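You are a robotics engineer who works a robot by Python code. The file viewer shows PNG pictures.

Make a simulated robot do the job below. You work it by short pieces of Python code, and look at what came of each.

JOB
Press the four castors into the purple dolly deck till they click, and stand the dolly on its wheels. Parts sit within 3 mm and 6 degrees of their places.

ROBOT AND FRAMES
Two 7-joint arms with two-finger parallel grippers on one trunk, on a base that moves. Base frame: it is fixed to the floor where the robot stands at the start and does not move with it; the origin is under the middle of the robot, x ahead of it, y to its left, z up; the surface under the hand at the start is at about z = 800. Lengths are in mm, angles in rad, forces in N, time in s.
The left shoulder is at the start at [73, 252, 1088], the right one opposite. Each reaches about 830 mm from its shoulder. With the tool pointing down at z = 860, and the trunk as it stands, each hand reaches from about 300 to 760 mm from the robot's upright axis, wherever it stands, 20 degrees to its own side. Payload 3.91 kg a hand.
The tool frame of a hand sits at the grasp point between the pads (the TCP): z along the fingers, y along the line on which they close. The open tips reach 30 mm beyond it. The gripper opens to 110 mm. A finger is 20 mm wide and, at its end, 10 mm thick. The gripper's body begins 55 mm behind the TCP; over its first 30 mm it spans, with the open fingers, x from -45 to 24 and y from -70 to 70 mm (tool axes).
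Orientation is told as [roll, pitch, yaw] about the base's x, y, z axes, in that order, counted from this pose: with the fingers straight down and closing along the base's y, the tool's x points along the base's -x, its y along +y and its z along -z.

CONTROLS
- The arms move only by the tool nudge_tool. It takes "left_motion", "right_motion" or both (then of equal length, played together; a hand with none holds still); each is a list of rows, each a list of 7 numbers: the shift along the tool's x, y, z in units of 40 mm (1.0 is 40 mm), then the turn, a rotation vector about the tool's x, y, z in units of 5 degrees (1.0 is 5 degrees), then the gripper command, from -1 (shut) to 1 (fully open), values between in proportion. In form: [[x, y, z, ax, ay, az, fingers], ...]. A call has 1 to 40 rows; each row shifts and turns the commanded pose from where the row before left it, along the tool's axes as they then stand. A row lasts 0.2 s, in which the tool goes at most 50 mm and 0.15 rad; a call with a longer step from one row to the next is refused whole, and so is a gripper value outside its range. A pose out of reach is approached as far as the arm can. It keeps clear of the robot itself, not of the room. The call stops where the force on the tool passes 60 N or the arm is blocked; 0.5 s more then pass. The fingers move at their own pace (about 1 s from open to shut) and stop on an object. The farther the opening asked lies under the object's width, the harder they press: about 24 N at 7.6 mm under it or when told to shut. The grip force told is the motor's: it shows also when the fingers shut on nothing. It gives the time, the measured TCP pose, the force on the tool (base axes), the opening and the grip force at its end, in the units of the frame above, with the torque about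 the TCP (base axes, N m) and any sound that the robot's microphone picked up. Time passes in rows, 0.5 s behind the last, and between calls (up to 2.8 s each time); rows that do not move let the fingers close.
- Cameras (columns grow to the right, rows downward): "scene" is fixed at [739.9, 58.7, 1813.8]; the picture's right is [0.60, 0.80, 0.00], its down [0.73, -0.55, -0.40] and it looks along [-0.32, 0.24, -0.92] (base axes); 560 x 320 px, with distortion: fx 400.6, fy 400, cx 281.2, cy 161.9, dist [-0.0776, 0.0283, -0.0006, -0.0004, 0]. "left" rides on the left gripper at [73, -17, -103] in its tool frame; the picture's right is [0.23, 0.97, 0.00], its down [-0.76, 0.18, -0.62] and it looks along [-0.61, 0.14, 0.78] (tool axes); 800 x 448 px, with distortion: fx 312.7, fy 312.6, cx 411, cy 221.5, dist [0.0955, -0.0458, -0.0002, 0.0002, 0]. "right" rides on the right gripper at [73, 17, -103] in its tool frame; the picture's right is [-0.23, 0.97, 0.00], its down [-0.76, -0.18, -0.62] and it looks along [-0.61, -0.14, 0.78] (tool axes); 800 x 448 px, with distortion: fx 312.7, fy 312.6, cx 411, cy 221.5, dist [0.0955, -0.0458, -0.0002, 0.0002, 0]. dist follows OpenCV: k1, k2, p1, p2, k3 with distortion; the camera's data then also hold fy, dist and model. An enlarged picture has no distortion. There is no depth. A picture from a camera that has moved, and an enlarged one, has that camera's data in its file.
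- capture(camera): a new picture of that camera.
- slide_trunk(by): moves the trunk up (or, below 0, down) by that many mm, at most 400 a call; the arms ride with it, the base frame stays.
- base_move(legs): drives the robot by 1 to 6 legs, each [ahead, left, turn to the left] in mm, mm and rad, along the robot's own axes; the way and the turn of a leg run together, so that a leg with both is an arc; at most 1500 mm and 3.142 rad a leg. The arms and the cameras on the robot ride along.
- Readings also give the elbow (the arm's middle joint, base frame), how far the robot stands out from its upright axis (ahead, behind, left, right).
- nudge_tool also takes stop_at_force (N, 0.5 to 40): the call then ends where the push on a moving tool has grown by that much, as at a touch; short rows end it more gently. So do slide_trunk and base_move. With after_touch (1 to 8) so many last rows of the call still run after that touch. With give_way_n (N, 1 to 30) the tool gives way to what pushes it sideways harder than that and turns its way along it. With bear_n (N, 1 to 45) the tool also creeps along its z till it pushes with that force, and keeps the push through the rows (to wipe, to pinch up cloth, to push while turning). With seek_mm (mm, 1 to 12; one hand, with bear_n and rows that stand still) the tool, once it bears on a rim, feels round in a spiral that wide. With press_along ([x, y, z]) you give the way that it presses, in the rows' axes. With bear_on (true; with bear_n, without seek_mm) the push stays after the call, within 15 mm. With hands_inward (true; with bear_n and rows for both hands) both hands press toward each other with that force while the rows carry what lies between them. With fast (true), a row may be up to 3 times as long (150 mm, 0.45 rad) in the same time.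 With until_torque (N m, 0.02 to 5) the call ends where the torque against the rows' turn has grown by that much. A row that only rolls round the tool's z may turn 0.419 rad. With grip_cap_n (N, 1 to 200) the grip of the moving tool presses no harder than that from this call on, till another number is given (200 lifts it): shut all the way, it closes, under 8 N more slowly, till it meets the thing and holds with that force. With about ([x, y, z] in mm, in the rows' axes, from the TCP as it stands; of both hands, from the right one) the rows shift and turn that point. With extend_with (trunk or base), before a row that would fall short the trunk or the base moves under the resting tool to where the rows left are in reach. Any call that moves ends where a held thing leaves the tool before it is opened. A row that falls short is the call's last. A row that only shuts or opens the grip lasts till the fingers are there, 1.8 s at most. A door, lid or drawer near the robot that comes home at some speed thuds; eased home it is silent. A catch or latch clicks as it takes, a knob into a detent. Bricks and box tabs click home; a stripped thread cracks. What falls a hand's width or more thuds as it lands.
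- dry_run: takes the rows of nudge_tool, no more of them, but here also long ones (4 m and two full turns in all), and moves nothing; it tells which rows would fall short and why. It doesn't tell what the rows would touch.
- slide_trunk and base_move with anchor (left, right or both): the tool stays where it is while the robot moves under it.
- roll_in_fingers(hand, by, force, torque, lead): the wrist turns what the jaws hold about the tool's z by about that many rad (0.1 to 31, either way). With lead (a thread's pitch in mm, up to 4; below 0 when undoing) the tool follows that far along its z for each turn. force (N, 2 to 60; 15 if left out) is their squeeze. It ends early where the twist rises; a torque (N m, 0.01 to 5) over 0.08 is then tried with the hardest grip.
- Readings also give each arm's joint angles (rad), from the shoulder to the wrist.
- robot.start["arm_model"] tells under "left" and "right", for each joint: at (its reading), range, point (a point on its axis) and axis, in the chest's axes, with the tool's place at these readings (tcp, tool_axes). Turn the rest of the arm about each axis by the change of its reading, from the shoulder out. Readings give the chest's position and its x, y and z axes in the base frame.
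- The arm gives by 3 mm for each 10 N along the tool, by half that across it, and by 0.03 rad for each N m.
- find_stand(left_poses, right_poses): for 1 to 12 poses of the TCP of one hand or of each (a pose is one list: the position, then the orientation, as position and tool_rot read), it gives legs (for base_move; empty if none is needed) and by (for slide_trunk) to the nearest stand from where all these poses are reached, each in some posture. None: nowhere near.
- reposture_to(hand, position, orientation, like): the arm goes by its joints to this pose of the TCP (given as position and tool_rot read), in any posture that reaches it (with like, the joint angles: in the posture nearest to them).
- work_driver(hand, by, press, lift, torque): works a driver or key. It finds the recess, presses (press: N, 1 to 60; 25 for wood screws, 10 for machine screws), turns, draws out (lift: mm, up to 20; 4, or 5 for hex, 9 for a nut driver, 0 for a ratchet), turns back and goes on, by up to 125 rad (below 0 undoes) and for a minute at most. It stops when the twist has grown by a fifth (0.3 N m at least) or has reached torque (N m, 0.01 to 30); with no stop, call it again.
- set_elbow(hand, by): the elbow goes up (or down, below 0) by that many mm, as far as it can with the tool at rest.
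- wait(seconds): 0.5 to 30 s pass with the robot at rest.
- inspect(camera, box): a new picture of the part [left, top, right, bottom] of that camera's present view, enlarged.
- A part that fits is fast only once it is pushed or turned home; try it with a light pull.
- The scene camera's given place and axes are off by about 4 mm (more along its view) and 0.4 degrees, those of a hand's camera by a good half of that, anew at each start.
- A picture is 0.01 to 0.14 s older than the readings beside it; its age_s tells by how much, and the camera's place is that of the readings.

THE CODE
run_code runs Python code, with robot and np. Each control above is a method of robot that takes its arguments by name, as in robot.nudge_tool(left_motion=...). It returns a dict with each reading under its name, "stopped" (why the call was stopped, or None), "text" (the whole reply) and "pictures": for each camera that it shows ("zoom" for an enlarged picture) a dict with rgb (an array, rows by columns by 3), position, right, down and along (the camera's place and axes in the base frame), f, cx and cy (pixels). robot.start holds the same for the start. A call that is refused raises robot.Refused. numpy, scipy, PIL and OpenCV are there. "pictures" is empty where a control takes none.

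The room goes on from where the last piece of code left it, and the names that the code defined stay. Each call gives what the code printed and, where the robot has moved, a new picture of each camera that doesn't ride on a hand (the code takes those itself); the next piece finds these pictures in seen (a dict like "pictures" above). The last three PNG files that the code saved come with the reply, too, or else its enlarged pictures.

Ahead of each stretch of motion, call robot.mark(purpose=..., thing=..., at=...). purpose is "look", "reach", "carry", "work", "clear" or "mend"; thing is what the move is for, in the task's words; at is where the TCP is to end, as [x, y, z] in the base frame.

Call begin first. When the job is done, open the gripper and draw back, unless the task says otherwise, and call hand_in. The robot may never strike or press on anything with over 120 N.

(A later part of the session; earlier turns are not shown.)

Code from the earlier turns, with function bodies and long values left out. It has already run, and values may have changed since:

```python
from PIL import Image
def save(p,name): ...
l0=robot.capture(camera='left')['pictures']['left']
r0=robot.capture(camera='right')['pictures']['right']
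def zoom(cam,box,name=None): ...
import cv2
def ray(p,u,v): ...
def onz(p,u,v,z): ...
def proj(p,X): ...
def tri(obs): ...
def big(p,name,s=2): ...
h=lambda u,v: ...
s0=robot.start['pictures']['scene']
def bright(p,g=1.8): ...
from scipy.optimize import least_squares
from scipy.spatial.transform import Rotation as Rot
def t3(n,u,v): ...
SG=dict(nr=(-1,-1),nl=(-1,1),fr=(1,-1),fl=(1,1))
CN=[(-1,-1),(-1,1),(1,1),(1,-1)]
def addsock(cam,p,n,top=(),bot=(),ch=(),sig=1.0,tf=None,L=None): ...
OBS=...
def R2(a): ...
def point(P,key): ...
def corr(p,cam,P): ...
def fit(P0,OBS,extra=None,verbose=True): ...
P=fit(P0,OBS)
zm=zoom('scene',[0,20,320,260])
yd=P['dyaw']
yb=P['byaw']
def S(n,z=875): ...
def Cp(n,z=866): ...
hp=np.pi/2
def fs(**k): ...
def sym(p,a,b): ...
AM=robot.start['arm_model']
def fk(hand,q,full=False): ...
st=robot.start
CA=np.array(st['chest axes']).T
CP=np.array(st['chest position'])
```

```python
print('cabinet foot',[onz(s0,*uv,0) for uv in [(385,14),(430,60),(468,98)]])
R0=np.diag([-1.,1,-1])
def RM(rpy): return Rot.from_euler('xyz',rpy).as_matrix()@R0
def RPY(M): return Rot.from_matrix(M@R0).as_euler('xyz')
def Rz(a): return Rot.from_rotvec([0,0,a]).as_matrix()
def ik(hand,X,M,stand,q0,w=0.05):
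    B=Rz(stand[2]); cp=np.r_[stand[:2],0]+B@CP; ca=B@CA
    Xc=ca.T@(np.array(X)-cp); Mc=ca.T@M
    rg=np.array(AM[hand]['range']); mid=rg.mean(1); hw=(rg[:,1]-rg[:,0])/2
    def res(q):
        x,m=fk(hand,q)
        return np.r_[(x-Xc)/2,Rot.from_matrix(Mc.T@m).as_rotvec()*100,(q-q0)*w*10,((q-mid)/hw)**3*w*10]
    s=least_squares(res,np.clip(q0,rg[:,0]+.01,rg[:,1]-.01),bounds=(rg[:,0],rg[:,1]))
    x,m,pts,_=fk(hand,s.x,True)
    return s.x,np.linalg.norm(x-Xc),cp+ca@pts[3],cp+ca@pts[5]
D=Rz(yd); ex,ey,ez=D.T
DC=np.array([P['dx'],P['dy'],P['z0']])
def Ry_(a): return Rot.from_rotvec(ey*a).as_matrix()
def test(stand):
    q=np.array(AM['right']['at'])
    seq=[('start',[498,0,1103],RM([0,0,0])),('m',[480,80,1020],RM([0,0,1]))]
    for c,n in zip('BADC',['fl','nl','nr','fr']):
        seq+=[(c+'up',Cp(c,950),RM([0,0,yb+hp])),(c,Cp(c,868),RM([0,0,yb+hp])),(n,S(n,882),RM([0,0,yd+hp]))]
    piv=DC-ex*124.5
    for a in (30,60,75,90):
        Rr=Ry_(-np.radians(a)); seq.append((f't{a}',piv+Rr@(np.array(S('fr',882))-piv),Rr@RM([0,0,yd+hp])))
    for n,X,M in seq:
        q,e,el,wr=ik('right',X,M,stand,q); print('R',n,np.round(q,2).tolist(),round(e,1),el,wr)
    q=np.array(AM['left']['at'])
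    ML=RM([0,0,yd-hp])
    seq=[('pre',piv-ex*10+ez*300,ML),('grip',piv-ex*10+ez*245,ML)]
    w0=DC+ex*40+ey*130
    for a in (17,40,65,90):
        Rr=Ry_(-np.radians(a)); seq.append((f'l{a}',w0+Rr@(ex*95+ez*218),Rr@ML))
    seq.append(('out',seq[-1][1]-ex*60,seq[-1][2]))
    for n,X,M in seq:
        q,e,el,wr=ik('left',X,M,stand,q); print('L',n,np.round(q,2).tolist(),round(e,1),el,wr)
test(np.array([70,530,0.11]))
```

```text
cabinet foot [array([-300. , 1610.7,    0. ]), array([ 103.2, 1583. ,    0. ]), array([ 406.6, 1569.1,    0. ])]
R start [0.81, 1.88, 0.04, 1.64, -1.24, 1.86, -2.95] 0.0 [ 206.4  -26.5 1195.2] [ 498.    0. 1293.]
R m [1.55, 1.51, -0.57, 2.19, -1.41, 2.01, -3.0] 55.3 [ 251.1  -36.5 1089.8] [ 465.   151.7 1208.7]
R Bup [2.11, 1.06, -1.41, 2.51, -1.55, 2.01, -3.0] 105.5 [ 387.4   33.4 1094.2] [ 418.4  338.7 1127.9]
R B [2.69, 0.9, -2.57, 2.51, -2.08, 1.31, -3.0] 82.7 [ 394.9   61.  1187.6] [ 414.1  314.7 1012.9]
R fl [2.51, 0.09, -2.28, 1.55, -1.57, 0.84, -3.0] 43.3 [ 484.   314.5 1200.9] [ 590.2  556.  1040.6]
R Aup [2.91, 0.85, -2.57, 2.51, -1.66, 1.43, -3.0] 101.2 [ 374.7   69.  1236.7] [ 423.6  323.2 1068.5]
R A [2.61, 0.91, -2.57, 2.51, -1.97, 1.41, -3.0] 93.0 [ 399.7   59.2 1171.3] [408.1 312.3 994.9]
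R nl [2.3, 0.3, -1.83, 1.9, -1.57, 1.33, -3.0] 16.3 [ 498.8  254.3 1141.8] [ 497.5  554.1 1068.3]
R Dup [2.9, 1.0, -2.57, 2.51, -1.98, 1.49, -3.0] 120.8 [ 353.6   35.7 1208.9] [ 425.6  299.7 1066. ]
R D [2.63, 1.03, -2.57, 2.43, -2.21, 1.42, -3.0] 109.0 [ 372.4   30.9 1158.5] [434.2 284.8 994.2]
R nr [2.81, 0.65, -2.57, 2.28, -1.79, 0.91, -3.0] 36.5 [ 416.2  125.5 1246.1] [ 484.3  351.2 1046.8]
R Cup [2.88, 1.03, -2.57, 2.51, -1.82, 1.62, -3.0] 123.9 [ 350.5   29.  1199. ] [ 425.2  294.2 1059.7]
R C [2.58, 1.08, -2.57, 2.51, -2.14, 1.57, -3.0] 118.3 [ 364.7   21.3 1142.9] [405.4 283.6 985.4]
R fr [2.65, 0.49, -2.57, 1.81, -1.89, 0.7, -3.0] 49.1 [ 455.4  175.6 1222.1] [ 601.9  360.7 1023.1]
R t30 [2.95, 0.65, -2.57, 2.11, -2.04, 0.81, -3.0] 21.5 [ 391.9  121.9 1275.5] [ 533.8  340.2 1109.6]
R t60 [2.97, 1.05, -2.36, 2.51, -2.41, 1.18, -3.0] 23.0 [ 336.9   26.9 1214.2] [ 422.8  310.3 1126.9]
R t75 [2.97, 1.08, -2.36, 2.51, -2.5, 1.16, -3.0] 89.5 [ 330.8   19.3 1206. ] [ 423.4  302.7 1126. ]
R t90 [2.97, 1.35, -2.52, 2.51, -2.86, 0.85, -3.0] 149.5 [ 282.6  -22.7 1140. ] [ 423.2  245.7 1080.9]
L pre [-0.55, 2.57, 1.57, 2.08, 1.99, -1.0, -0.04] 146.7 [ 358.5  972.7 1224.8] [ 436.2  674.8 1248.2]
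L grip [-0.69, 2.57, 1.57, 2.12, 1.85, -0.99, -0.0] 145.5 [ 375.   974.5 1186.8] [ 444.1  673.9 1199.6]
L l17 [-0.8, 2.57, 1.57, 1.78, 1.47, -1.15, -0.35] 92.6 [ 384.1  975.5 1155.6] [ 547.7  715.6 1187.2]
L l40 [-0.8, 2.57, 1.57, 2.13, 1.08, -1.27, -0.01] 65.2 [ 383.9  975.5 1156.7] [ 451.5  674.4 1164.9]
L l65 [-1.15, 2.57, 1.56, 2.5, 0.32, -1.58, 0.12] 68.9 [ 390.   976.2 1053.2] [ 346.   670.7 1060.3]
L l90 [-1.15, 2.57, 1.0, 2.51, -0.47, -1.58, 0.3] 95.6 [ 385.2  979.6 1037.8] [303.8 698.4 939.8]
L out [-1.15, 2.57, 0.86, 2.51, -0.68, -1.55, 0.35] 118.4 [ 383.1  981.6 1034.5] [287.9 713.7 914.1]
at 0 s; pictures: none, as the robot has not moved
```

```python
def edge_pose(side,s,skew,camup,depth=0.):
    # in deck frame (origin pivot edge middle on table, x up-deck, y along, z normal); side=+1 left
    z=np.array([-np.sin(skew),-side*np.cos(skew),0]); x=np.array([np.cos(skew),-side*np.sin(skew),0])*(1 if camup else -1)
    return np.array([s,side*156,10.])+z*depth, np.stack([x,np.cross(z,x),z],1)
def test(stand,pr=True):
    q=np.array(AM['right']['at'])
    seq=[('start',[498,0,1103],RM([0,0,0])),('m',[480,80,1020],RM([0,0,-.6]))]
    for c,n in zip('BADC',['fl','nl','nr','fr']):
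        seq+=[(c+'up',Cp(c,950),RM([0,0,yb-hp])),(c,Cp(c,868),RM([0,0,yb-hp])),(n,S(n,882),RM([0,0,yd-hp]))]
    piv=DC-ex*124.5
    for a in (20,40):
        Rr=Ry_(-np.radians(a)); seq.append((f't{a}',piv+Rr@(np.array(S('fr',882))-piv),Rr@RM([0,0,yd-hp])))
    def dk(a):
        Rr=Ry_(-np.radians(a))@D
        if a<=75: return piv,Rr
        c=DC+ey*70-ex*30+ez*(150 if a<170 else 95)
        return c-Rr@[124.5,0,10],Rr
    X,M=edge_pose(-1,124,np.radians(25),False)
    for a in (75,110,145,180):
        o,Rr=dk(a); seq.append((f'e{a}',o+Rr@X,Rr@M))
    for n,X,M in seq:
        for i in range(3): q,e,el,wr=ik('right',X,M,stand,q)
        print('R',n,np.round(q,2).tolist(),round(e,1),el,wr)
    q=np.array(AM['left']['at'])
    X,M=edge_pose(1,175,np.radians(10),True); seq=[]
    for a in (40,75,110,145,180):
        o,Rr=dk(a); seq.append((f'e{a}',o+Rr@X,Rr@M))
    for n,X,M in seq:
        for i in range(3): q,e,el,wr=ik('left',X,M,stand,q)
        print('L',n,np.round(q,2).tolist(),round(e,1),el,wr)
test(np.array([60,540,0.17]))
```

```text
R start [1.03, 1.9, -0.18, 1.6, -1.26, 1.88, -3.0] 0.0 [ 207.   -12.  1190.7] [ 498.    0. 1293.]
R m [1.04, 2.05, -0.46, 2.0, -1.16, 1.49, -2.19] 0.0 [ 182.4   -0.7 1224. ] [ 480.   80. 1210.]
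R Bup [0.52, 2.02, -0.07, 2.19, -1.25, 1.25, -1.24] 0.0 [ 258.2   12.9 1228.6] [ 496.9  187.3 1140. ]
R B [0.28, 1.92, -0.05, 2.2, -1.47, 1.12, -1.15] 0.0 [ 284.8    5.4 1189.2] [ 496.9  187.3 1058. ]
R fl [-1.08, 2.57, 1.57, 1.55, -1.64, 1.25, -0.53] 65.8 [ 492.4  200.4 1074.5] [ 646.9  467.5 1065.6]
R Aup [-0.6, 1.33, 1.4, 2.38, -1.46, 1.82, -1.2] 0.0 [ 188.5  -28.6 1061.7] [ 422.9  156.4 1140. ]
R A [-0.54, 1.27, 1.04, 2.4, -1.7, 1.64, -1.24] 0.0 [ 174.9  -26.4 1040. ] [ 422.9  156.4 1058. ]
R nl [-1.08, 2.57, 1.57, 1.96, -1.62, 1.45, -0.13] 24.4 [ 492.5  200.4 1074.9] [ 528.3  506.9 1071. ]
R Dup [-0.47, 1.55, 1.18, 1.97, -1.52, 1.73, -1.41] 0.0 [ 254.4  -20.3 1088.8] [ 527.8  113.7 1140. ]
R D [-0.36, 1.53, 0.82, 1.98, -1.62, 1.51, -1.42] 0.0 [ 250.7  -21.  1077.1] [ 527.8  113.7 1058. ]
R nr [-0.47, 2.16, 0.81, 2.04, -1.41, 1.2, -0.6] 0.0 [ 400.2   75.1 1179.7] [ 560.4  316.  1072. ]
R Cup [1.0, 2.14, -0.69, 2.14, -1.2, 1.19, -1.62] 0.0 [ 173.     9.3 1244.7] [ 453.9   82.6 1140. ]
R C [0.95, 2.0, -0.83, 2.15, -1.41, 1.06, -1.52] 0.0 [ 198.1   -7.7 1205.2] [ 453.9   82.6 1058. ]
R fr [2.02, 0.69, -1.46, 1.21, -1.65, 1.6, -1.0] 0.0 [ 477.7  164.1 1066.4] [ 734.3  335.6 1072. ]
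R t20 [2.11, 0.95, -1.46, 1.75, -1.81, 1.46, -0.72] 0.0 [ 431.7   90.2 1092.1] [ 630.1  323.9 1128.2]
R t40 [2.09, 1.18, -1.35, 2.21, -2.07, 1.41, -0.48] 0.0 [ 377.6   38.5 1091.5] [ 513.1  310.7 1145.2]
R e75 [2.43, 1.12, -2.57, 1.49, -2.86, -1.37, -1.96] 39.1 [ 382.6   43.8 1115.6] [621.  107.4 930.1]
R e110 [2.63, 1.08, -2.57, 1.72, -2.86, -0.84, -2.42] 15.3 [ 381.5   49.5 1152.3] [ 614.5  183.2 1000.3]
R e145 [2.7, 1.24, -2.57, 1.89, -2.86, -0.6, -3.0] 2.0 [ 341.9   18.8 1135.9] [ 569.8  177.7 1001.4]
R e180 [2.62, 1.2, -2.49, 1.86, -2.86, -0.53, -3.0] 52.3 [ 356.2   27.4 1134.5] [581.4 189.6 999.4]
L e40 [-1.15, 2.57, 1.44, 1.56, 2.86, -0.63, 2.46] 36.3 [ 352.1 1004.7 1049.7] [577.1 802.4 988.4]
L e75 [-1.15, 2.49, 1.48, 1.85, 2.86, -0.46, 1.91] 0.7 [ 336.5 1023.6 1052.3] [ 515.4  775.8 1008.9]
L e110 [-1.15, 2.35, 1.56, 1.8, 2.85, -0.56, 1.33] 0.0 [ 303.2 1056.5 1057.7] [ 529.5  848.3 1031.1]
L e145 [-1.15, 2.28, 1.5, 1.96, 2.86, -0.36, 0.7] 4.2 [ 285.7 1070.1 1057.7] [ 488.4  840.9 1016.8]
L e180 [-1.15, 2.3, 1.34, 1.98, 2.86, -0.25, 0.0] 18.9 [ 289.7 1066.5 1052.5] [472.1 832.4 967.3]
at 0 s; pictures: none, as the robot has not moved
```

```python
from scipy.spatial.transform import Slerp
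ST=dict(robot.start)
def upd(r):
    for k,v in r.items():
        if k not in('pictures',): ST[k]=v
    return r
def pose(hd): return np.array(ST[hd+'_position'],float),RM(ST[hd+'_tool_rot'])
def G(w): return float(np.clip(w/55.-1,-1,1))
def torows(start,poses,gs):
    X,M=start; rows=[]
    if np.isscalar(gs): gs=[gs]*len(poses)
    for (X2,M2),g in zip(poses,gs):
        rows.append([float(v) for v in np.r_[M.T@(np.array(X2)-X)/40,Rot.from_matrix(M.T@M2).as_rotvec()/np.radians(5),g]])
        X,M=np.array(X2,float),M2
    return rows
def emu(stand,X,M):
    B=Rz(stand[2]); return B.T@(np.array(X,float)-np.r_[stand[:2],0]),B.T@M
stand=np.array([90,220,0.])
MC=RM([0,0,yb-hp]); MS=RM([0,0,yd-hp])
for sg in (-1,1):
    MC=RM([0,0,yb+sg*hp]); MS=RM([0,0,yd+sg*hp])
    seq=[]
    for c,n in zip('BADC',['nr','fr','nl','fl']):
        seq+=[(Cp(c,960),MC),(Cp(c,868),MC),(Cp(c,960),MC),(S(n,960),MS),(S(n,882),MS),(S(n,960),MS)]
    seq=[emu(stand,*s) for s in seq][:22]
    rl=torows(pose('left'),seq,0)
    rr=torows(pose('right'),[emu(stand,[600,-120,1080],RM([0,0,0]))]*len(seq),1)
    r=robot.dry_run(left_motion=rl,right_motion=rr); print(r.keys(),r['text'])
```

```text
Traceback (most recent call last):
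  File "code14", line 29, in <module>
    r=robot.dry_run(left_motion=rl,right_motion=rr); print(r.keys(),r['text'])
Refused: row 22 goes too far
at 0 s; pictures: scene
```

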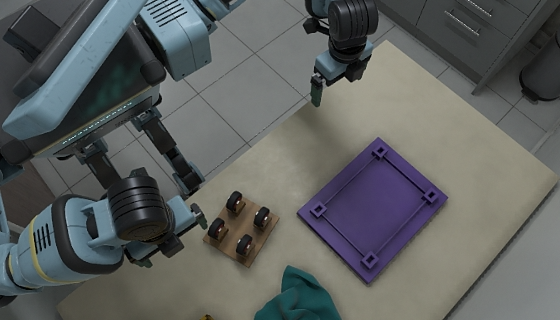

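```python
for sg in (-1,1):
    MC=RM([0,0,yb+sg*hp]); MS=RM([0,0,yd+sg*hp])
    seq=[([480,600,1050],RM([0,0,sg*.3]))]
    for c,n in zip('BADC',['nr','fr','nl','fl']):
        seq+=[(Cp(c,950),MC),(Cp(c,868),MC),(S(n,882),MS)]
    seq=[emu(stand,*s) for s in seq]
    rl=torows(pose('left'),seq,0)
    rr=torows(pose('right'),[emu(stand,[600,-120,1080],RM([0,0,0]))]*len(seq),1)
    r=robot.dry_run(left_motion=rl,right_motion=rr); print(r.keys(),r['text'])
zn=zoom('scene',[270,0,420,112]);big(zn,'zn.png')
zo=zoom('scene',[70,160,230,275]);big(zo,'zo.png')
```

```text
dict_keys(['stopped', 'text', 'left hand would fall short', 'pictures']) left hand would fall short: row 2, 3, 4, 5, 6, 7, 8, 9, 10, 11, 12, 13 (row 2: joint 2 at its end (1 is at the shoulder); short by 143.0 mm and 0.297 rad; another posture of the arm reaches the last pose; with extend_with the robot looks for a place from which the rows are in reach)
dict_keys(['stopped', 'text', 'left hand would fall short', 'pictures']) left hand would fall short: row 2, 3, 4, 5, 6, 7, 8, 9, 10, 11, 12, 13 (row 2: joint 2 at its end (1 is at the shoulder); short by 140.0 mm and 0.541 rad; another posture of the arm reaches the last pose; with extend_with the robot looks for a place from which the rows are in reach)
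at 0 s; pictures: scene, zn.png, zo.png
```

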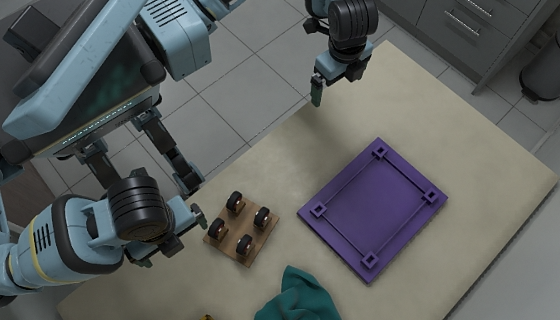

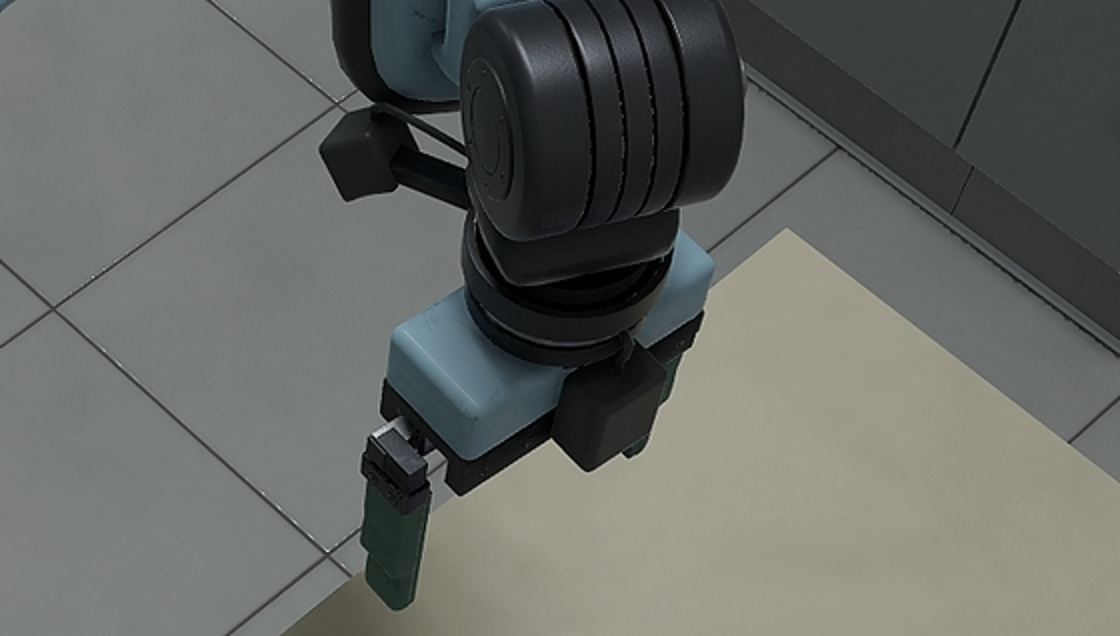

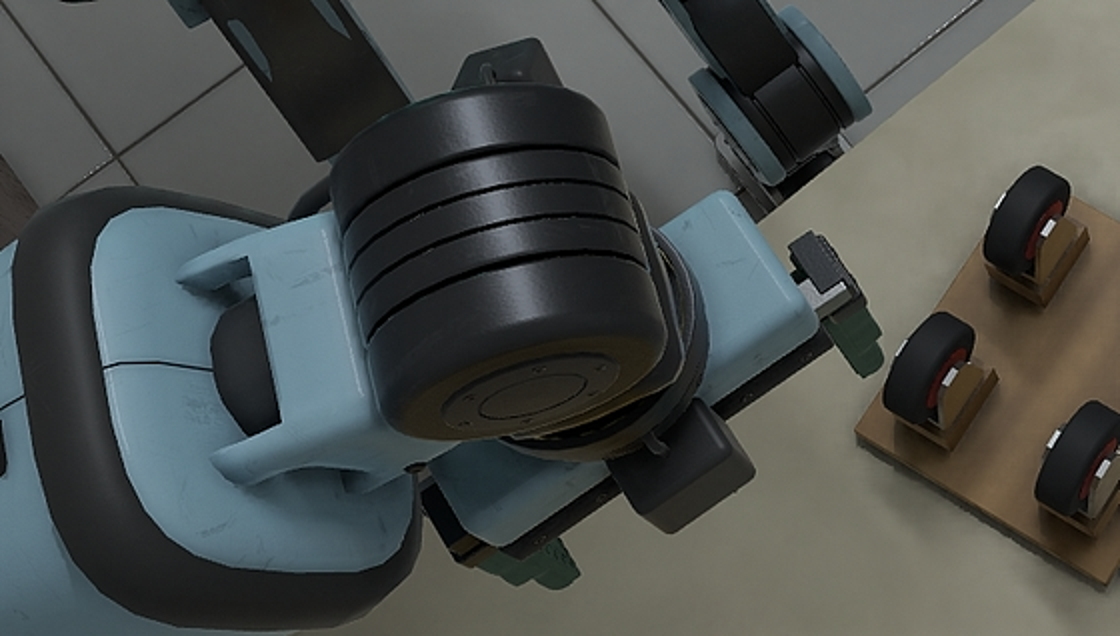

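```python
MC=RM([0,0,yb-hp]); MS=RM([0,0,yd-hp])
piv=DC-ex*124.5
def dk(a,shift=60):
    Rr=Ry_(-np.radians(a))@D
    if a<=75: return piv,Rr
    c=DC+ey*shift-ex*30+ez*(150 if a<170 else 95)
    return c-Rr@[124.5,0,10],Rr
for stand in ([100,520,0.],[80,540,0.11],[110,500,0.05]):
    stand=np.array(stand,float); print('STAND',stand)
    seq=[]
    for c,n in zip('BADC',['nl','fl','nr','fr']):
        seq+=[(Cp(c,950),MC),(Cp(c,868),MC),(S(n,900),MS)]
    r=robot.dry_run(right_motion=torows(pose('right'),[emu(stand,*s) for s in seq],0)); print(r['text'])
    seq=[(Cp('C',868),MC),(S('fr',882),MS)]
    for a in (20,40):
        Rr=Ry_(-np.radians(a)); seq.append((piv+Rr@(np.array(S('fr',882))-piv),Rr@MS))
    X,M=seq[-1]; seq.append((X-ey*80,M))
    X,M=edge_pose(-1,124,np.radians(20),False)
    for a in (75,110,145,180):
        o,Rr=dk(a); seq.append((o+Rr@X,Rr@M))
    r=robot.dry_run(right_motion=torows(pose('right'),[emu(stand,*s) for s in seq],0)); print(r['text'])
    for cu in (True,False):
        X,M=edge_pose(1,175,np.radians(10),cu); seq=[]
        for a in (40,75,110,145,180):
            o,Rr=dk(a); seq.append((o+Rr@X,Rr@M))
        r=robot.dry_run(left_motion=torows(pose('left'),[emu(stand,*s) for s in seq],0)); print(cu,r['text'])
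```

```text
STAND [100. 520.   0.]
every row is in reach
right hand would fall short: row 6, 7, 8, 9 (row 6: joint 7 at its end (1 is at the shoulder); short by 44.0 mm and 0.977 rad; another posture of the arm reaches the last pose; with extend_with the robot looks for a place from which the rows are in reach)
True left hand would fall short: row 1, 2, 4, 5 (row 1: joint 1, 5 at its end (1 is at the shoulder); short by 64.0 mm and 0.401 rad; another posture of the arm reaches the last pose; with extend_with the robot looks for a place from which the rows are in reach)
False left hand would fall short: row 1, 2, 4, 5 (row 1: joint 1, 5 at its end (1 is at the shoulder); short by 44.0 mm and 0.157 rad; another posture of the arm reaches the last pose; with extend_with the robot looks for a place from which the rows are in reach)
STAND [ 80.  540.    0.1]
every row is in reach
right hand would fall short: row 6, 7, 8, 9 (row 6: joint 1, 3, 7 at its end (1 is at the shoulder); short by 61.0 mm and 1.274 rad; another posture of the arm reaches the last pose; with extend_with the robot looks for a place from which the rows are in reach)
True left hand would fall short: row 1, 2, 4, 5 (row 1: joint 1, 5 at its end (1 is at the shoulder); short by 75.0 mm and 0.384 rad; another posture of the arm reaches the last pose; with extend_with the robot looks for a place from which the rows are in reach)
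False left hand would fall short: row 1, 2, 4, 5 (row 1: joint 1, 5 at its end (1 is at the shoulder); short by 51.0 mm and 0.175 rad; another posture of the arm reaches the last pose; with extend_with the robot looks for a place from which the rows are in reach)
STAND [110.  500.    0.1]
right hand would fall short: row 4, 5 (row 4: joint 4 at its end (1 is at the shoulder); short by 90.0 mm and 0.07 rad; another posture of the arm reaches the last pose; with extend_with the robot looks for a place from which the rows are in reach)
right hand would fall short: row 6, 7, 8, 9 (row 6: joint 7 at its end (1 is at the shoulder); short by 42.0 mm and 0.925 rad; another posture of the arm reaches the last pose; with extend_with the robot looks for a place from which the rows are in reach)
True left hand would fall short: row 1, 2, 4, 5 (row 1: joint 1, 5 at its end (1 is at the shoulder); short by 64.0 mm and 0.384 rad; another posture of the arm reaches the last pose; with extend_with the robot looks for a place from which the rows are in reach)
False left hand would fall short: row 1, 2, 4, 5 (row 1: joint 1, 5 at its end (1 is at the shoulder); short by 44.0 mm and 0.157 rad; another posture of the arm reaches the last pose; with extend_with the robot looks for a place from which the rows are in reach)
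at 0 s; pictures: scene
```

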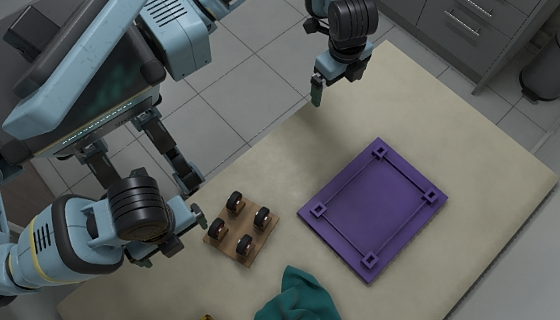

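```python
stand=np.array([80,540,0.11])
seq=[(Cp('C',868),MC),(S('fr',882),MS)]
for a in (20,40):
    Rr=Ry_(-np.radians(a)); seq.append((piv+Rr@(np.array(S('fr',882))-piv),Rr@MS))
X,M=seq[-1]
def frame(z,x):
    z=np.array(z,float);z/=np.linalg.norm(z);x=np.array(x,float);x-=z*(x@z);x/=np.linalg.norm(x);return np.stack([x,np.cross(z,x),z],1)
seq.append((X-ey*110,frame(ey-0.7*ez,ex)))
X,M=edge_pose(-1,124,np.radians(20),False)
for a in (75,110,145,180):
    o,Rr=dk(a); seq.append((o+Rr@X,Rr@M))
r=robot.dry_run(right_motion=torows(pose('right'),[emu(stand,*s) for s in seq],0)); print(r['text'])
def ike(hand,X,M,stand,q0,elz):
    B=Rz(stand[2]); cp=np.r_[stand[:2],0]+B@CP; ca=B@CA
    Xc=ca.T@(np.array(X)-cp); Mc=ca.T@M
    def res(q):
        x,m,pts,_=fk(hand,q,True)
        return np.r_[(x-Xc)/2,Rot.from_matrix(Mc.T@m).as_rotvec()*100,((cp+ca@pts[3])[2]-elz)/20,(q-q0)*0.01]
    s=least_squares(res,np.array(q0,float)); x,m,pts,_=fk(hand,s.x,True)
    return s.x,np.linalg.norm(x-Xc),cp+ca@pts[3],cp+ca@pts[5]
for hd,sd,s_,sk,cu,q0,elz in [('left',1,175,10,False,[1.6,.7,-1.3,1.4,-.2,1.,2.],1030),('left',1,175,10,True,[1.3,.6,-.8,1.4,2.5,-1.,-1.5],930),('right',-1,124,20,False,[1.6,.9,-1.3,1.4,-.2,1.2,1.5],1030)]:
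    X,M=edge_pose(sd,s_,np.radians(sk),cu); q=np.array(q0)
    for a in (40,75,110,145,180):
        o,Rr=dk(a); q,e,el,wr=ike(hd,o+Rr@X,Rr@M,stand,q,elz); print(hd,cu,a,np.round(q,2).tolist(),round(e,1),el,wr)
```

```text
every row is in reach
left False 40 [1.93, 0.56, -1.73, 1.45, -0.01, 0.78, 2.18] 0.0 [ 399.   981.8 1030. ] [623.8 788.4 944.1]
left False 75 [1.88, 0.78, -1.55, 1.99, -0.5, 0.41, 2.08] 0.0 [ 352.4 1037.1 1030. ] [ 515.7  776.2 1006.2]
left False 110 [1.83, 0.9, -1.4, 1.94, -0.55, 0.51, 1.56] 0.0 [ 320.2 1064.1 1030. ] [ 530.6  838.3 1031.2]
left False 145 [1.82, 0.97, -1.51, 2.08, -0.32, 0.31, 0.67] 0.0 [ 302.3 1076.4 1030. ] [ 491.   833.8 1000.6]
left False 180 [1.9, 0.89, -1.93, 1.99, 0.74, 0.46, -1.14] 0.0 [ 320.6 1063.8 1030. ] [476.  832.1 897.7]
left True 40 [1.52, 0.5, -1.08, 1.45, 2.4, -0.93, -3.63] 0.0 [369.8 963.4 930. ] [623.8 788.4 944. ]
left True 75 [1.44, 0.68, -1.0, 1.99, 2.01, -0.68, -3.71] 0.0 [ 330.  1010.8  930. ] [ 515.8  776.3 1006.2]
left True 110 [1.38, 0.74, -0.8, 1.94, 2.03, -0.79, -4.31] 0.0 [ 309.7 1028.7  930. ] [ 530.7  838.3 1031.1]
left True 145 [1.31, 0.84, -0.88, 2.08, 2.03, -0.56, -4.95] 0.0 [ 281.1 1048.9  930. ] [ 491.1  833.9 1000.6]
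left True 180 [1.31, 0.89, -1.19, 1.99, 2.74, -0.38, -6.43] 0.0 [ 267.1 1057.1  930. ] [476.1 832.2 897.7]
right False 40 [1.82, 1.02, -1.61, 1.22, -0.28, 1.57, 2.15] 0.0 [ 399.3   51.6 1030. ] [685.3 113.5 931.9]
right False 75 [1.36, 1.33, -0.99, 1.73, -0.5, 1.29, 1.82] 0.0 [ 301.8   -8.3 1030. ] [586.8 102.4 987.9]
right False 110 [1.61, 1.21, -1.17, 1.74, -0.55, 0.97, 1.39] 0.0 [ 345.4   12.8 1030. ] [ 613.   165.7 1013.4]
right False 145 [1.52, 1.28, -1.17, 1.84, -0.37, 0.74, 0.63] 0.0 [ 322.5    0.7 1030. ] [582.4 162.3 989.8]
right False 180 [1.68, 1.24, -1.63, 1.76, 0.26, 0.76, -0.64] 0.0 [ 337.4    8.3 1030. ] [570.9 160.9 897.7]
at 0 s; pictures: scene
```

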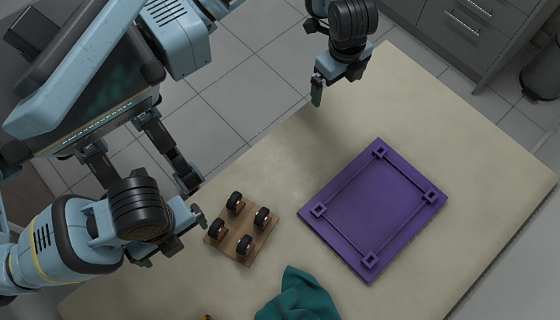

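```python
from scipy.interpolate import BSpline
def ease(n):
    v=np.ones(n); k=min(3,n//2)
    for i in range(k): v[i]=v[n-1-i]=min(v[i],(i+0.7)/(k+0.7))
    return np.cumsum(v)/v.sum()
def curve(start,ctrl,N=400):
    # clamped quadratic B-spline through start and end, rounding the control corners
    pts=[start]+list(ctrl); X=np.array([p[0] for p in pts],float); n=len(pts); k=min(2,n-1)
    Q=np.array([Rot.from_matrix(p[1]).as_quat() for p in pts])
    for i in range(1,n):
        if Q[i]@Q[i-1]<0: Q[i]*=-1
    t=np.r_[np.zeros(k),np.linspace(0,1,n-k+1),np.ones(k)]
    Y=BSpline(t,np.c_[X,Q],k)(np.linspace(0,1,N))
    return Y[:,:3],Rot.from_quat(Y[:,3:])
def cost(c,v,w):
    X,Rr=c
    return np.r_[0,np.cumsum(np.maximum(np.linalg.norm(np.diff(X,axis=0),axis=1)/v,(Rr[:-1].inv()*Rr[1:]).magnitude()/w)+1e-9)]
def nrows(L):
    n=2
    while np.diff(np.r_[0,ease(n)]).max()*L>1: n+=1
    return n
def sample(c,v=40,w=0.13,n=None):
    s=cost(c,v,w); n=n or nrows(s[-1]); e=np.clip(ease(n)*s[-1],0,s[-1])
    X=np.stack([np.interp(e,s,c[0][:,i]) for i in range(3)],1); Ms=Slerp(s,c[1])(e).as_matrix()
    return list(zip(X,Ms))
GR={'left':1.,'right':1.}
def plan(hd,ctrl,g=None,v=40,w=0.13,n=None,start=None):
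    start=start or pose(hd)
    return torows(start,sample(curve(start,ctrl),v,w,n),GR[hd] if g is None else g)
def show(r,hds=('right',)):
    print('stopped:',r['stopped'],'t',r.get('time_s'))
    for l in r['text'].split('\n'):
        if l.startswith(('left_','right_')):
            if l.startswith(tuple(hds)): print(l)
        elif not l.startswith(('time_s','stands out','chest axes')): print(l)
def run(left=None,right=None,check=True,quiet=False,**k):
    a={}
    if left is not None: a['left_motion']=left
    if right is not None: a['right_motion']=right
    if check:
        t=robot.dry_run(**a)['text']
        if 'every row is in reach' not in t: raise RuntimeError(t)
    r=upd(robot.nudge_tool(**a,**k))
    if left is not None: GR['left']=left[-1][6]
    if right is not None: GR['right']=right[-1][6]
    if not quiet: show(r,[x.split('_')[0] for x in a])
    return r
def cap(cam,name=None):
    p=robot.capture(camera=cam)['pictures'][cam]
    if name: save(p,name)
    return p
robot.mark(purpose='reach',thing='first castor',at=[float(v) for v in Cp('C',869)])
r=run(right=plan('right',[(Cp('C',1010),MC),(Cp('C',945),MC)],G(58)))
c1=cap('right','c1.png')
```

```text
stopped: None t 3.0
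right_position: [454.2, 84.9, 945.6]
right_tool_rot: [0.0, 0.0, -1.171]
right_ft_force: [0.0, -0.4, 0.7]
right_torque: [-0.01, -0.02, -0.03]
right_gripper_width: 58.1
right_gripper_force: 0.0
right_joint angles: [2.307, -0.01, -1.656, 1.489, -1.361, 1.501, -0.485]
right_elbow: [398.9, -218.1, 1150.9]
right joints allow a turn about the tool's z of: [3.665, -2.443]
trunk travel left (down, up): [-352.0, 163.0]
robot x, y, heading: [0.7, 0.6, 0.002]
chest position: [56.5, 0.1, 1097.7]
at 3 s; pictures: scene, c1.png
```

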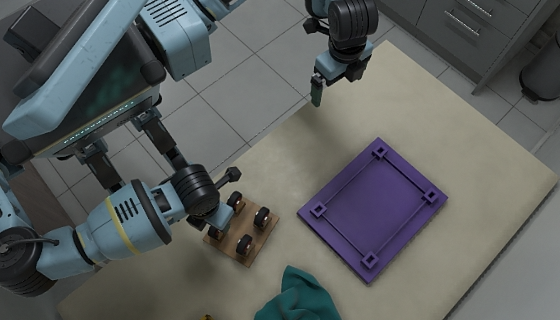

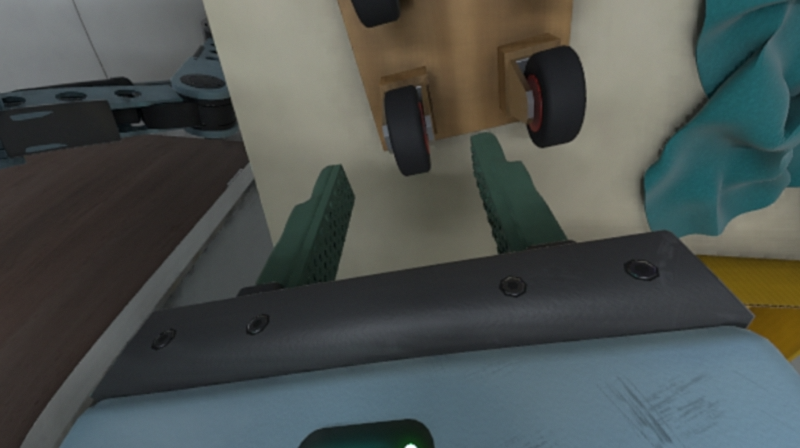

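```python
y1=zoom('right',[320,55,500,180]); y2=zoom('right',[460,25,640,160]); y3=zoom('right',[290,110,540,260])
def gam(p,g=0.7): return (255*(np.asarray(p['rgb'])/255.)**g).astype(np.uint8)
def over(p,cam,pts,name,s=1.5,lines=()):
    im=cv2.resize(gam(p),None,fx=s,fy=s,interpolation=cv2.INTER_CUBIC); q=corr(p,cam,P)
    f=lambda X:(proj(q,X)+0.5)*s-0.5
    if len(pts):
        for u,v in f(pts):
            if abs(u)<1e4 and abs(v)<1e4: cv2.circle(im,(int(round(u)),int(round(v))),2,(0,255,0),-1)
    for L in lines: cv2.polylines(im,[np.round(f(L)).astype(np.int32)],False,(255,255,0),1,cv2.LINE_AA)
    Image.fromarray(im).save(name)
def cpts(n): return [point(P,('hold',n,c)) for c in CN]+[point(P,('facet',n,(s,0))) for s in(-1,1)]
bp=[point(P,('board','',c)) for c in CN]
over(y1,'right',cpts('C')+bp,'y1.png'); over(y2,'right',cpts('D')+bp,'y2.png')
X,M=pose('right')
over(y3,'right',[X+M@[x,y,z] for x in(-10,0,10) for y in(-29,29) for z in(30,15,0)],'y3.png')
```

```text
at 3 s; pictures: y1.png, y2.png, y3.png
```

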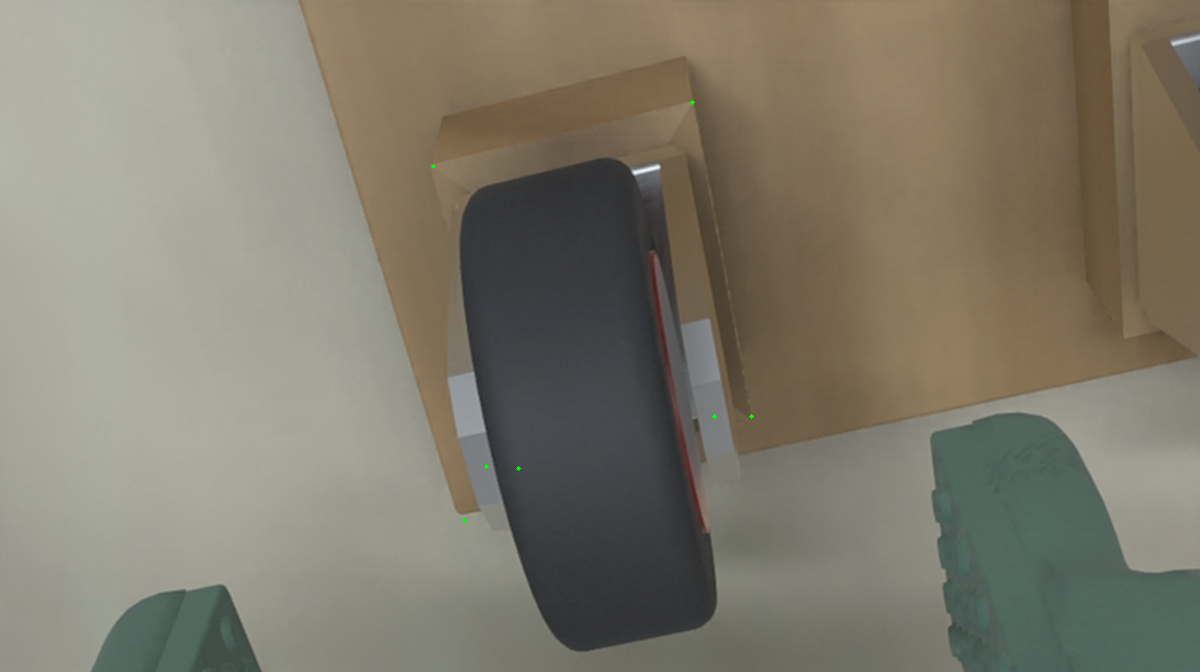

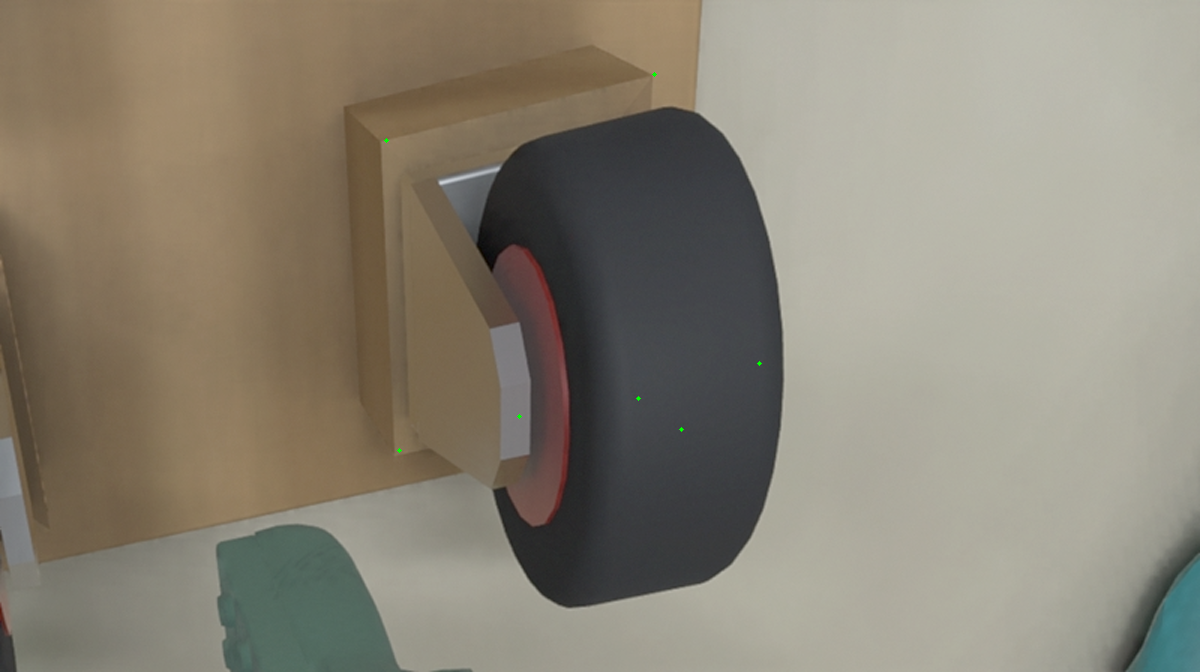

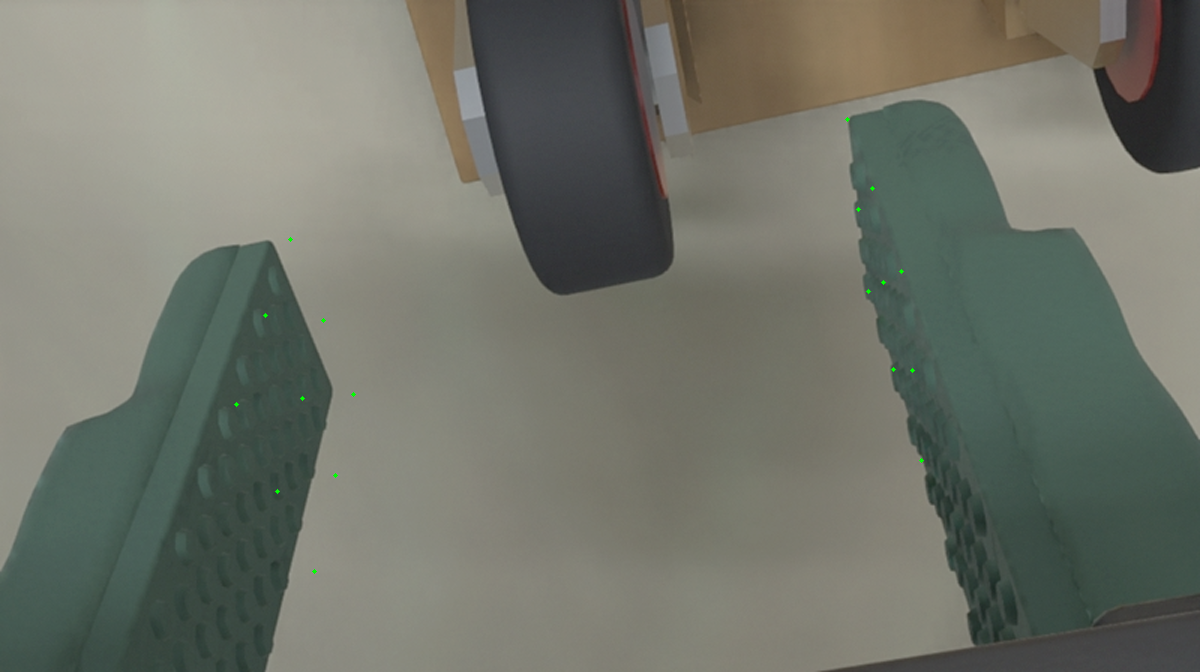

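```python
k15=lambda u,v:((u+0.5)/1.5-0.5,(v+0.5)/1.5-0.5)
OBS+=[('right',y1,*k15(433,166),1.5,('hold','C',(-1,1))),('right',y1,*k15(693,101),1.5,('hold','C',(1,1))),('right',y1,*k15(750,418),1.5,('hold','C',(1,-1))),
 ('right',y1,*k15(711,416),2,('facet','C',(1,0))),('right',y1,*k15(459,514),4,('board','',(-1,-1))),
 ('right',y2,*k15(382,143),2,('hold','D',(-1,1))),('right',y2,*k15(652,75),2,('hold','D',(1,1))),('right',y2,*k15(395,456),2,('hold','D',(-1,-1))),('right',y2,*k15(515,420),2,('facet','D',(-1,0)))]
FP={'f1':(pose('right'),58.1)}
_point=point
def point(P,key):
    kind,n,c=key
    if kind=='fing':
        (X,M),w=FP[n]; return X+M@[c[0]*P['gx'],c[1]*(w/2+P['gy']),P['gz']]
    return _point(P,key)
OBS+=[('right',y3,*k15(271,240),2,('fing','f1',(1,-1))),('right',y3,*k15(333,392),2,('fing','f1',(-1,-1))),('right',y3,*k15(849,116),2,('fing','f1',(1,1)))]
P.update(gx=10,gy=1,gz=30)
ext=lambda P:[(P['gx']-10)/0.3,(P['gy']-1)/1,(P['gz']-30)/0.5]
P=fit(P,OBS,ext)
for n in SG: print(n,point(P,('cen',n,(0,0))))
print(c1['position'],pose('right')[0]+pose('right')[1]@[73,17,-103])
```

```text
dx=633.8±0.85; dy=443.1±1.1; dyaw=0.1121±0.002; a=87.2±0.27; b=118.7±0.38; bw=13.79±0.067; bl=16.82±0.074; zt=844.7±1.4; zb=823.3±1.5; cw=6.664±0.064; cl=10.22±0.072; W=123.1±0.78; L=158.3±0.84; W2=124.2±0.56; L2=158.4±0.63; z0=803.6±1.7; Ax=423.5±0.38; Ay=156.4±0.43; Bx=497.1±0.33; By=187.1±0.41; Cx=454.5±0.24; Cy=82.91±0.41; Dx=527.8±0.29; Dy=113.7±0.34; byaw=0.3975±0.0032; fz=875.8±1.1; fw=12.28±0.12; bx=476±0.4; by=134.7±0.45; BW=68.97±0.38; BL=73.81±0.33; bz=812.4±1.5; hw=15.76±0.12; hl=19.72±0.12; hz=832.8±1.2; scene0=5.123±2.2; scene1=2.059±1.8; scene2=5.236±2.6; scene3=0.004902±0.0017; scene4=0.0004329±0.0021; scene5=0.00445±0.002; left0=-0.643±1.3; left1=1.154±1.1; left2=-5.17±1.3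; left3=0.0005195±0.0022; left4=0.003816±0.0026; left5=-0.0002115±0.0016; right0=0.4101±0.36; right1=-1.379±0.42; right2=1.266±0.95; right3=-0.002956±0.0015; right4=-0.0008649±0.0018; right5=0.0002597±0.0017; gx=9.888±0.19; gy=1.207±0.27; gz=30±0.49
rms 0.7333929758865535
left ('deckb', '', (-1, -1)) [ 2.7 -1.5]
left ('board', '', (1, -1)) [ 4.8 -1.5]
nr [560.4 315.3 844.7]
nl [533.8 551.3 844.7]
fr [733.7 334.9 844.7]
fl [707.1 570.8 844.7]
[ 442.3  157.8 1049.6] [ 441.4  158.8 1048.6]
at 3 s; pictures: none, as the robot has not moved
```

```python
def fkpose(hd,s=None):
    s=s or ST; X,M=fk(hd,s[hd+'_joint angles']); ca=np.array(s['chest axes']).T
    return np.array(s['chest position'])+ca@X,ca@M
for i in range(2):
    r=robot.capture(camera='right'); print(r['text']); p=r['pictures']['right']; print(p['position'],[list(p[k]) for k in('right','down','along')])
X,M=fkpose('right'); print(X,RPY(M).tolist(), M.T@(p['position']-X))
X,M=fkpose('right',robot.start); print(X,RPY(M).tolist(), M.T@(r0['position']-X))
X,M=fkpose('left',robot.start); print(X,RPY(M).tolist(), M.T@(l0['position']-X))
print(ST['left_position'],cap('left')['position'])
```

```text
taken
[ 442.3  157.8 1049.6] [[np.float64(0.9855), np.float64(0.1694), np.float64(-0.0002)], [np.float64(0.1326), np.float64(-0.7706), np.float64(0.6234)], [np.float64(0.1055), np.float64(-0.6144), np.float64(-0.7819)]]
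taken
[ 442.3  157.8 1049.6] [[np.float64(0.9855), np.float64(0.1694), np.float64(-0.0002)], [np.float64(0.1326), np.float64(-0.7706), np.float64(0.6234)], [np.float64(0.1055), np.float64(-0.6144), np.float64(-0.7819)]]
[455.8  84.8 946.6] [-0.0008917657767966158, 0.0018122602491261741, -1.1735411542409] [  72.8   15.7 -102.9]
[ 499.     1.1 1103.6] [0.00025365031571846446, -0.0001361275194866618, 0.0007992191480530968] [  74.2   18.5 -102.9]
[ 416.6  461.5 1101.5] [-0.0014448312214709904, -0.000661425203425825, 0.001328622649744228] [  73.6  -17.5 -102.7]
[416.4, 461.1, 1102.4] [ 343.   444.  1204.2]
at 3 s; pictures: none, as the robot has not moved
```

```python
MOUNT={'right':np.array([73.3,17.1,-102.8]),'left':np.array([73.3,-17.1,-102.8])}
def est(hd,pr=False):
    X,M=pose(hd); X2,M2=fkpose(hd); p=cap(hd); X3=p['position']-M@MOUNT[hd]
    if pr: print('est',X,X2,X3)
    return 0.4*X+0.2*X2+0.4*X3,M
yb=P['byaw']; yd=P['dyaw']; MC=RM([0,0,yb-hp]); MS=RM([0,0,yd-hp])
ZG=870.
rows=plan('right',[(Cp('C',ZG),MC)],v=25,start=est('right',True))+[[0,0,0,0,0,0,-1]]
r=run(right=rows)
print(est('right',True)[0],Cp('C',ZG))
c2=cap('right','c2.png'); y4=zoom('right',[290,110,540,290],'y4.png')
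```

```text
est [454.2  84.9 945.6] [455.8  84.8 946.6] [455.1  83.6 946.8]
stopped: None t 5.3
right_position: [453.6, 85.1, 868.5]
right_tool_rot: [0.0, 0.0, -1.171]
right_ft_force: [0.6, -1.0, -0.2]
right_torque: [-0.01, -0.01, -0.03]
right_gripper_width: 27.7
right_gripper_force: 24.0
right_joint angles: [2.187, -0.016, -1.751, 1.508, -1.477, 1.396, -0.461]
right_elbow: [403.7, -216.8, 1108.0]
right joints allow a turn about the tool's z of: [3.491, -2.443]
trunk travel left (down, up): [-352.0, 163.0]
robot x, y, heading: [0.7, 0.6, 0.002]
chest position: [56.5, 0.2, 1097.7]
est [453.6  85.1 868.5] [454.1  83.5 868.3] [452.3  83.8 866.7]
[453.2  84.3 867.7] [np.float64(454.45993776964735), np.float64(82.90527735760647), 870.0]
at 5 s; pictures: scene, c2.png, y4.png
```

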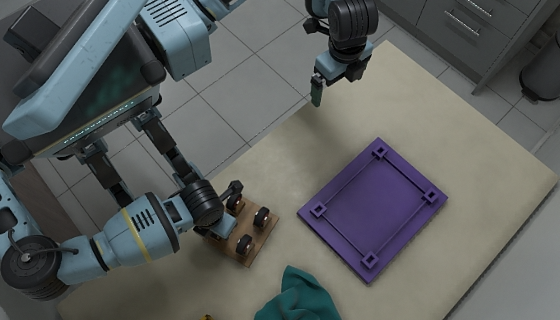

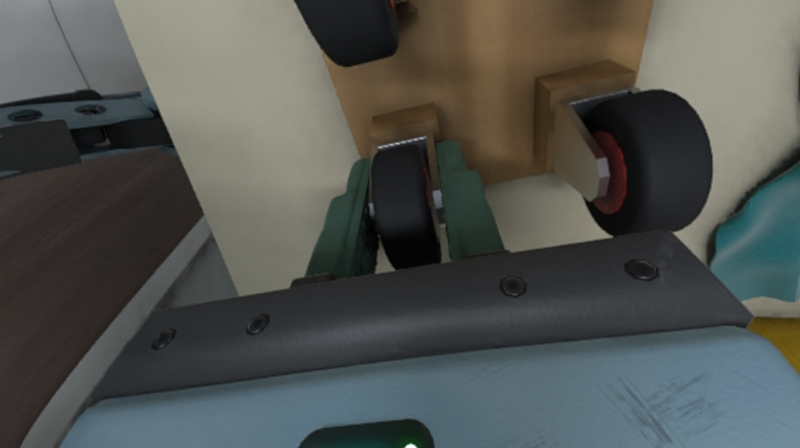

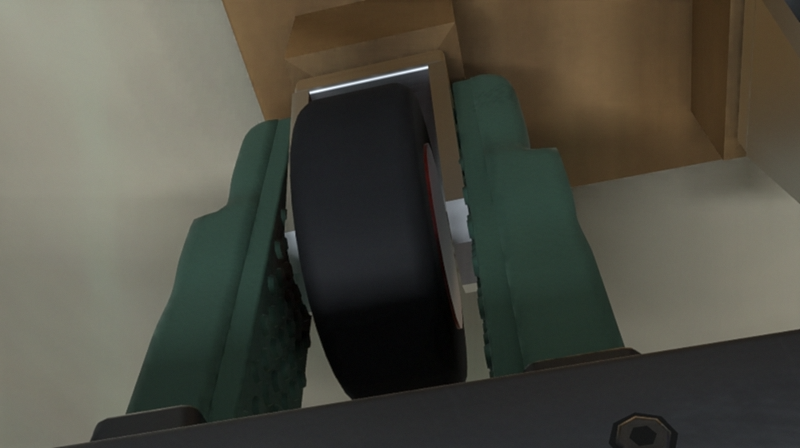

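```python
robot.mark(purpose='carry',thing='first castor',at=[float(v) for v in S('nl',905)])
X,M=pose('right'); GRASP1=est('right')
ps=[(X+[0,0,d],M) for d in (3,9,17,27,40,60,85,108,122,127)]
r=run(right=torows((X,M),ps,-1)+[[0,0,0,0,0,0,-1]]*0)
c3=cap('right','c3.png'); y5=zoom('right',[290,110,540,290],'y5.png'); y6=zoom('right',[300,0,500,110],'y6.png')
```

```text
stopped: None t 7.6
right_position: [454.3, 82.7, 995.5]
right_tool_rot: [-0.002, 0.0, -1.171]
right_ft_force: [-0.1, 0.5, -1.3]
right_torque: [0.04, 0.04, -0.01]
right_gripper_width: 27.6
right_gripper_force: 23.3
right_joint angles: [2.372, -0.005, -1.595, 1.464, -1.3, 1.574, -0.503]
right_elbow: [393.1, -223.3, 1177.0]
right joints allow a turn about the tool's z of: [3.84, -2.443]
trunk travel left (down, up): [-352.0, 163.0]
robot x, y, heading: [0.7, 0.6, 0.002]
chest position: [56.1, 0.1, 1098.5]
at 8 s; pictures: scene, c3.png, y5.png, y6.png
```

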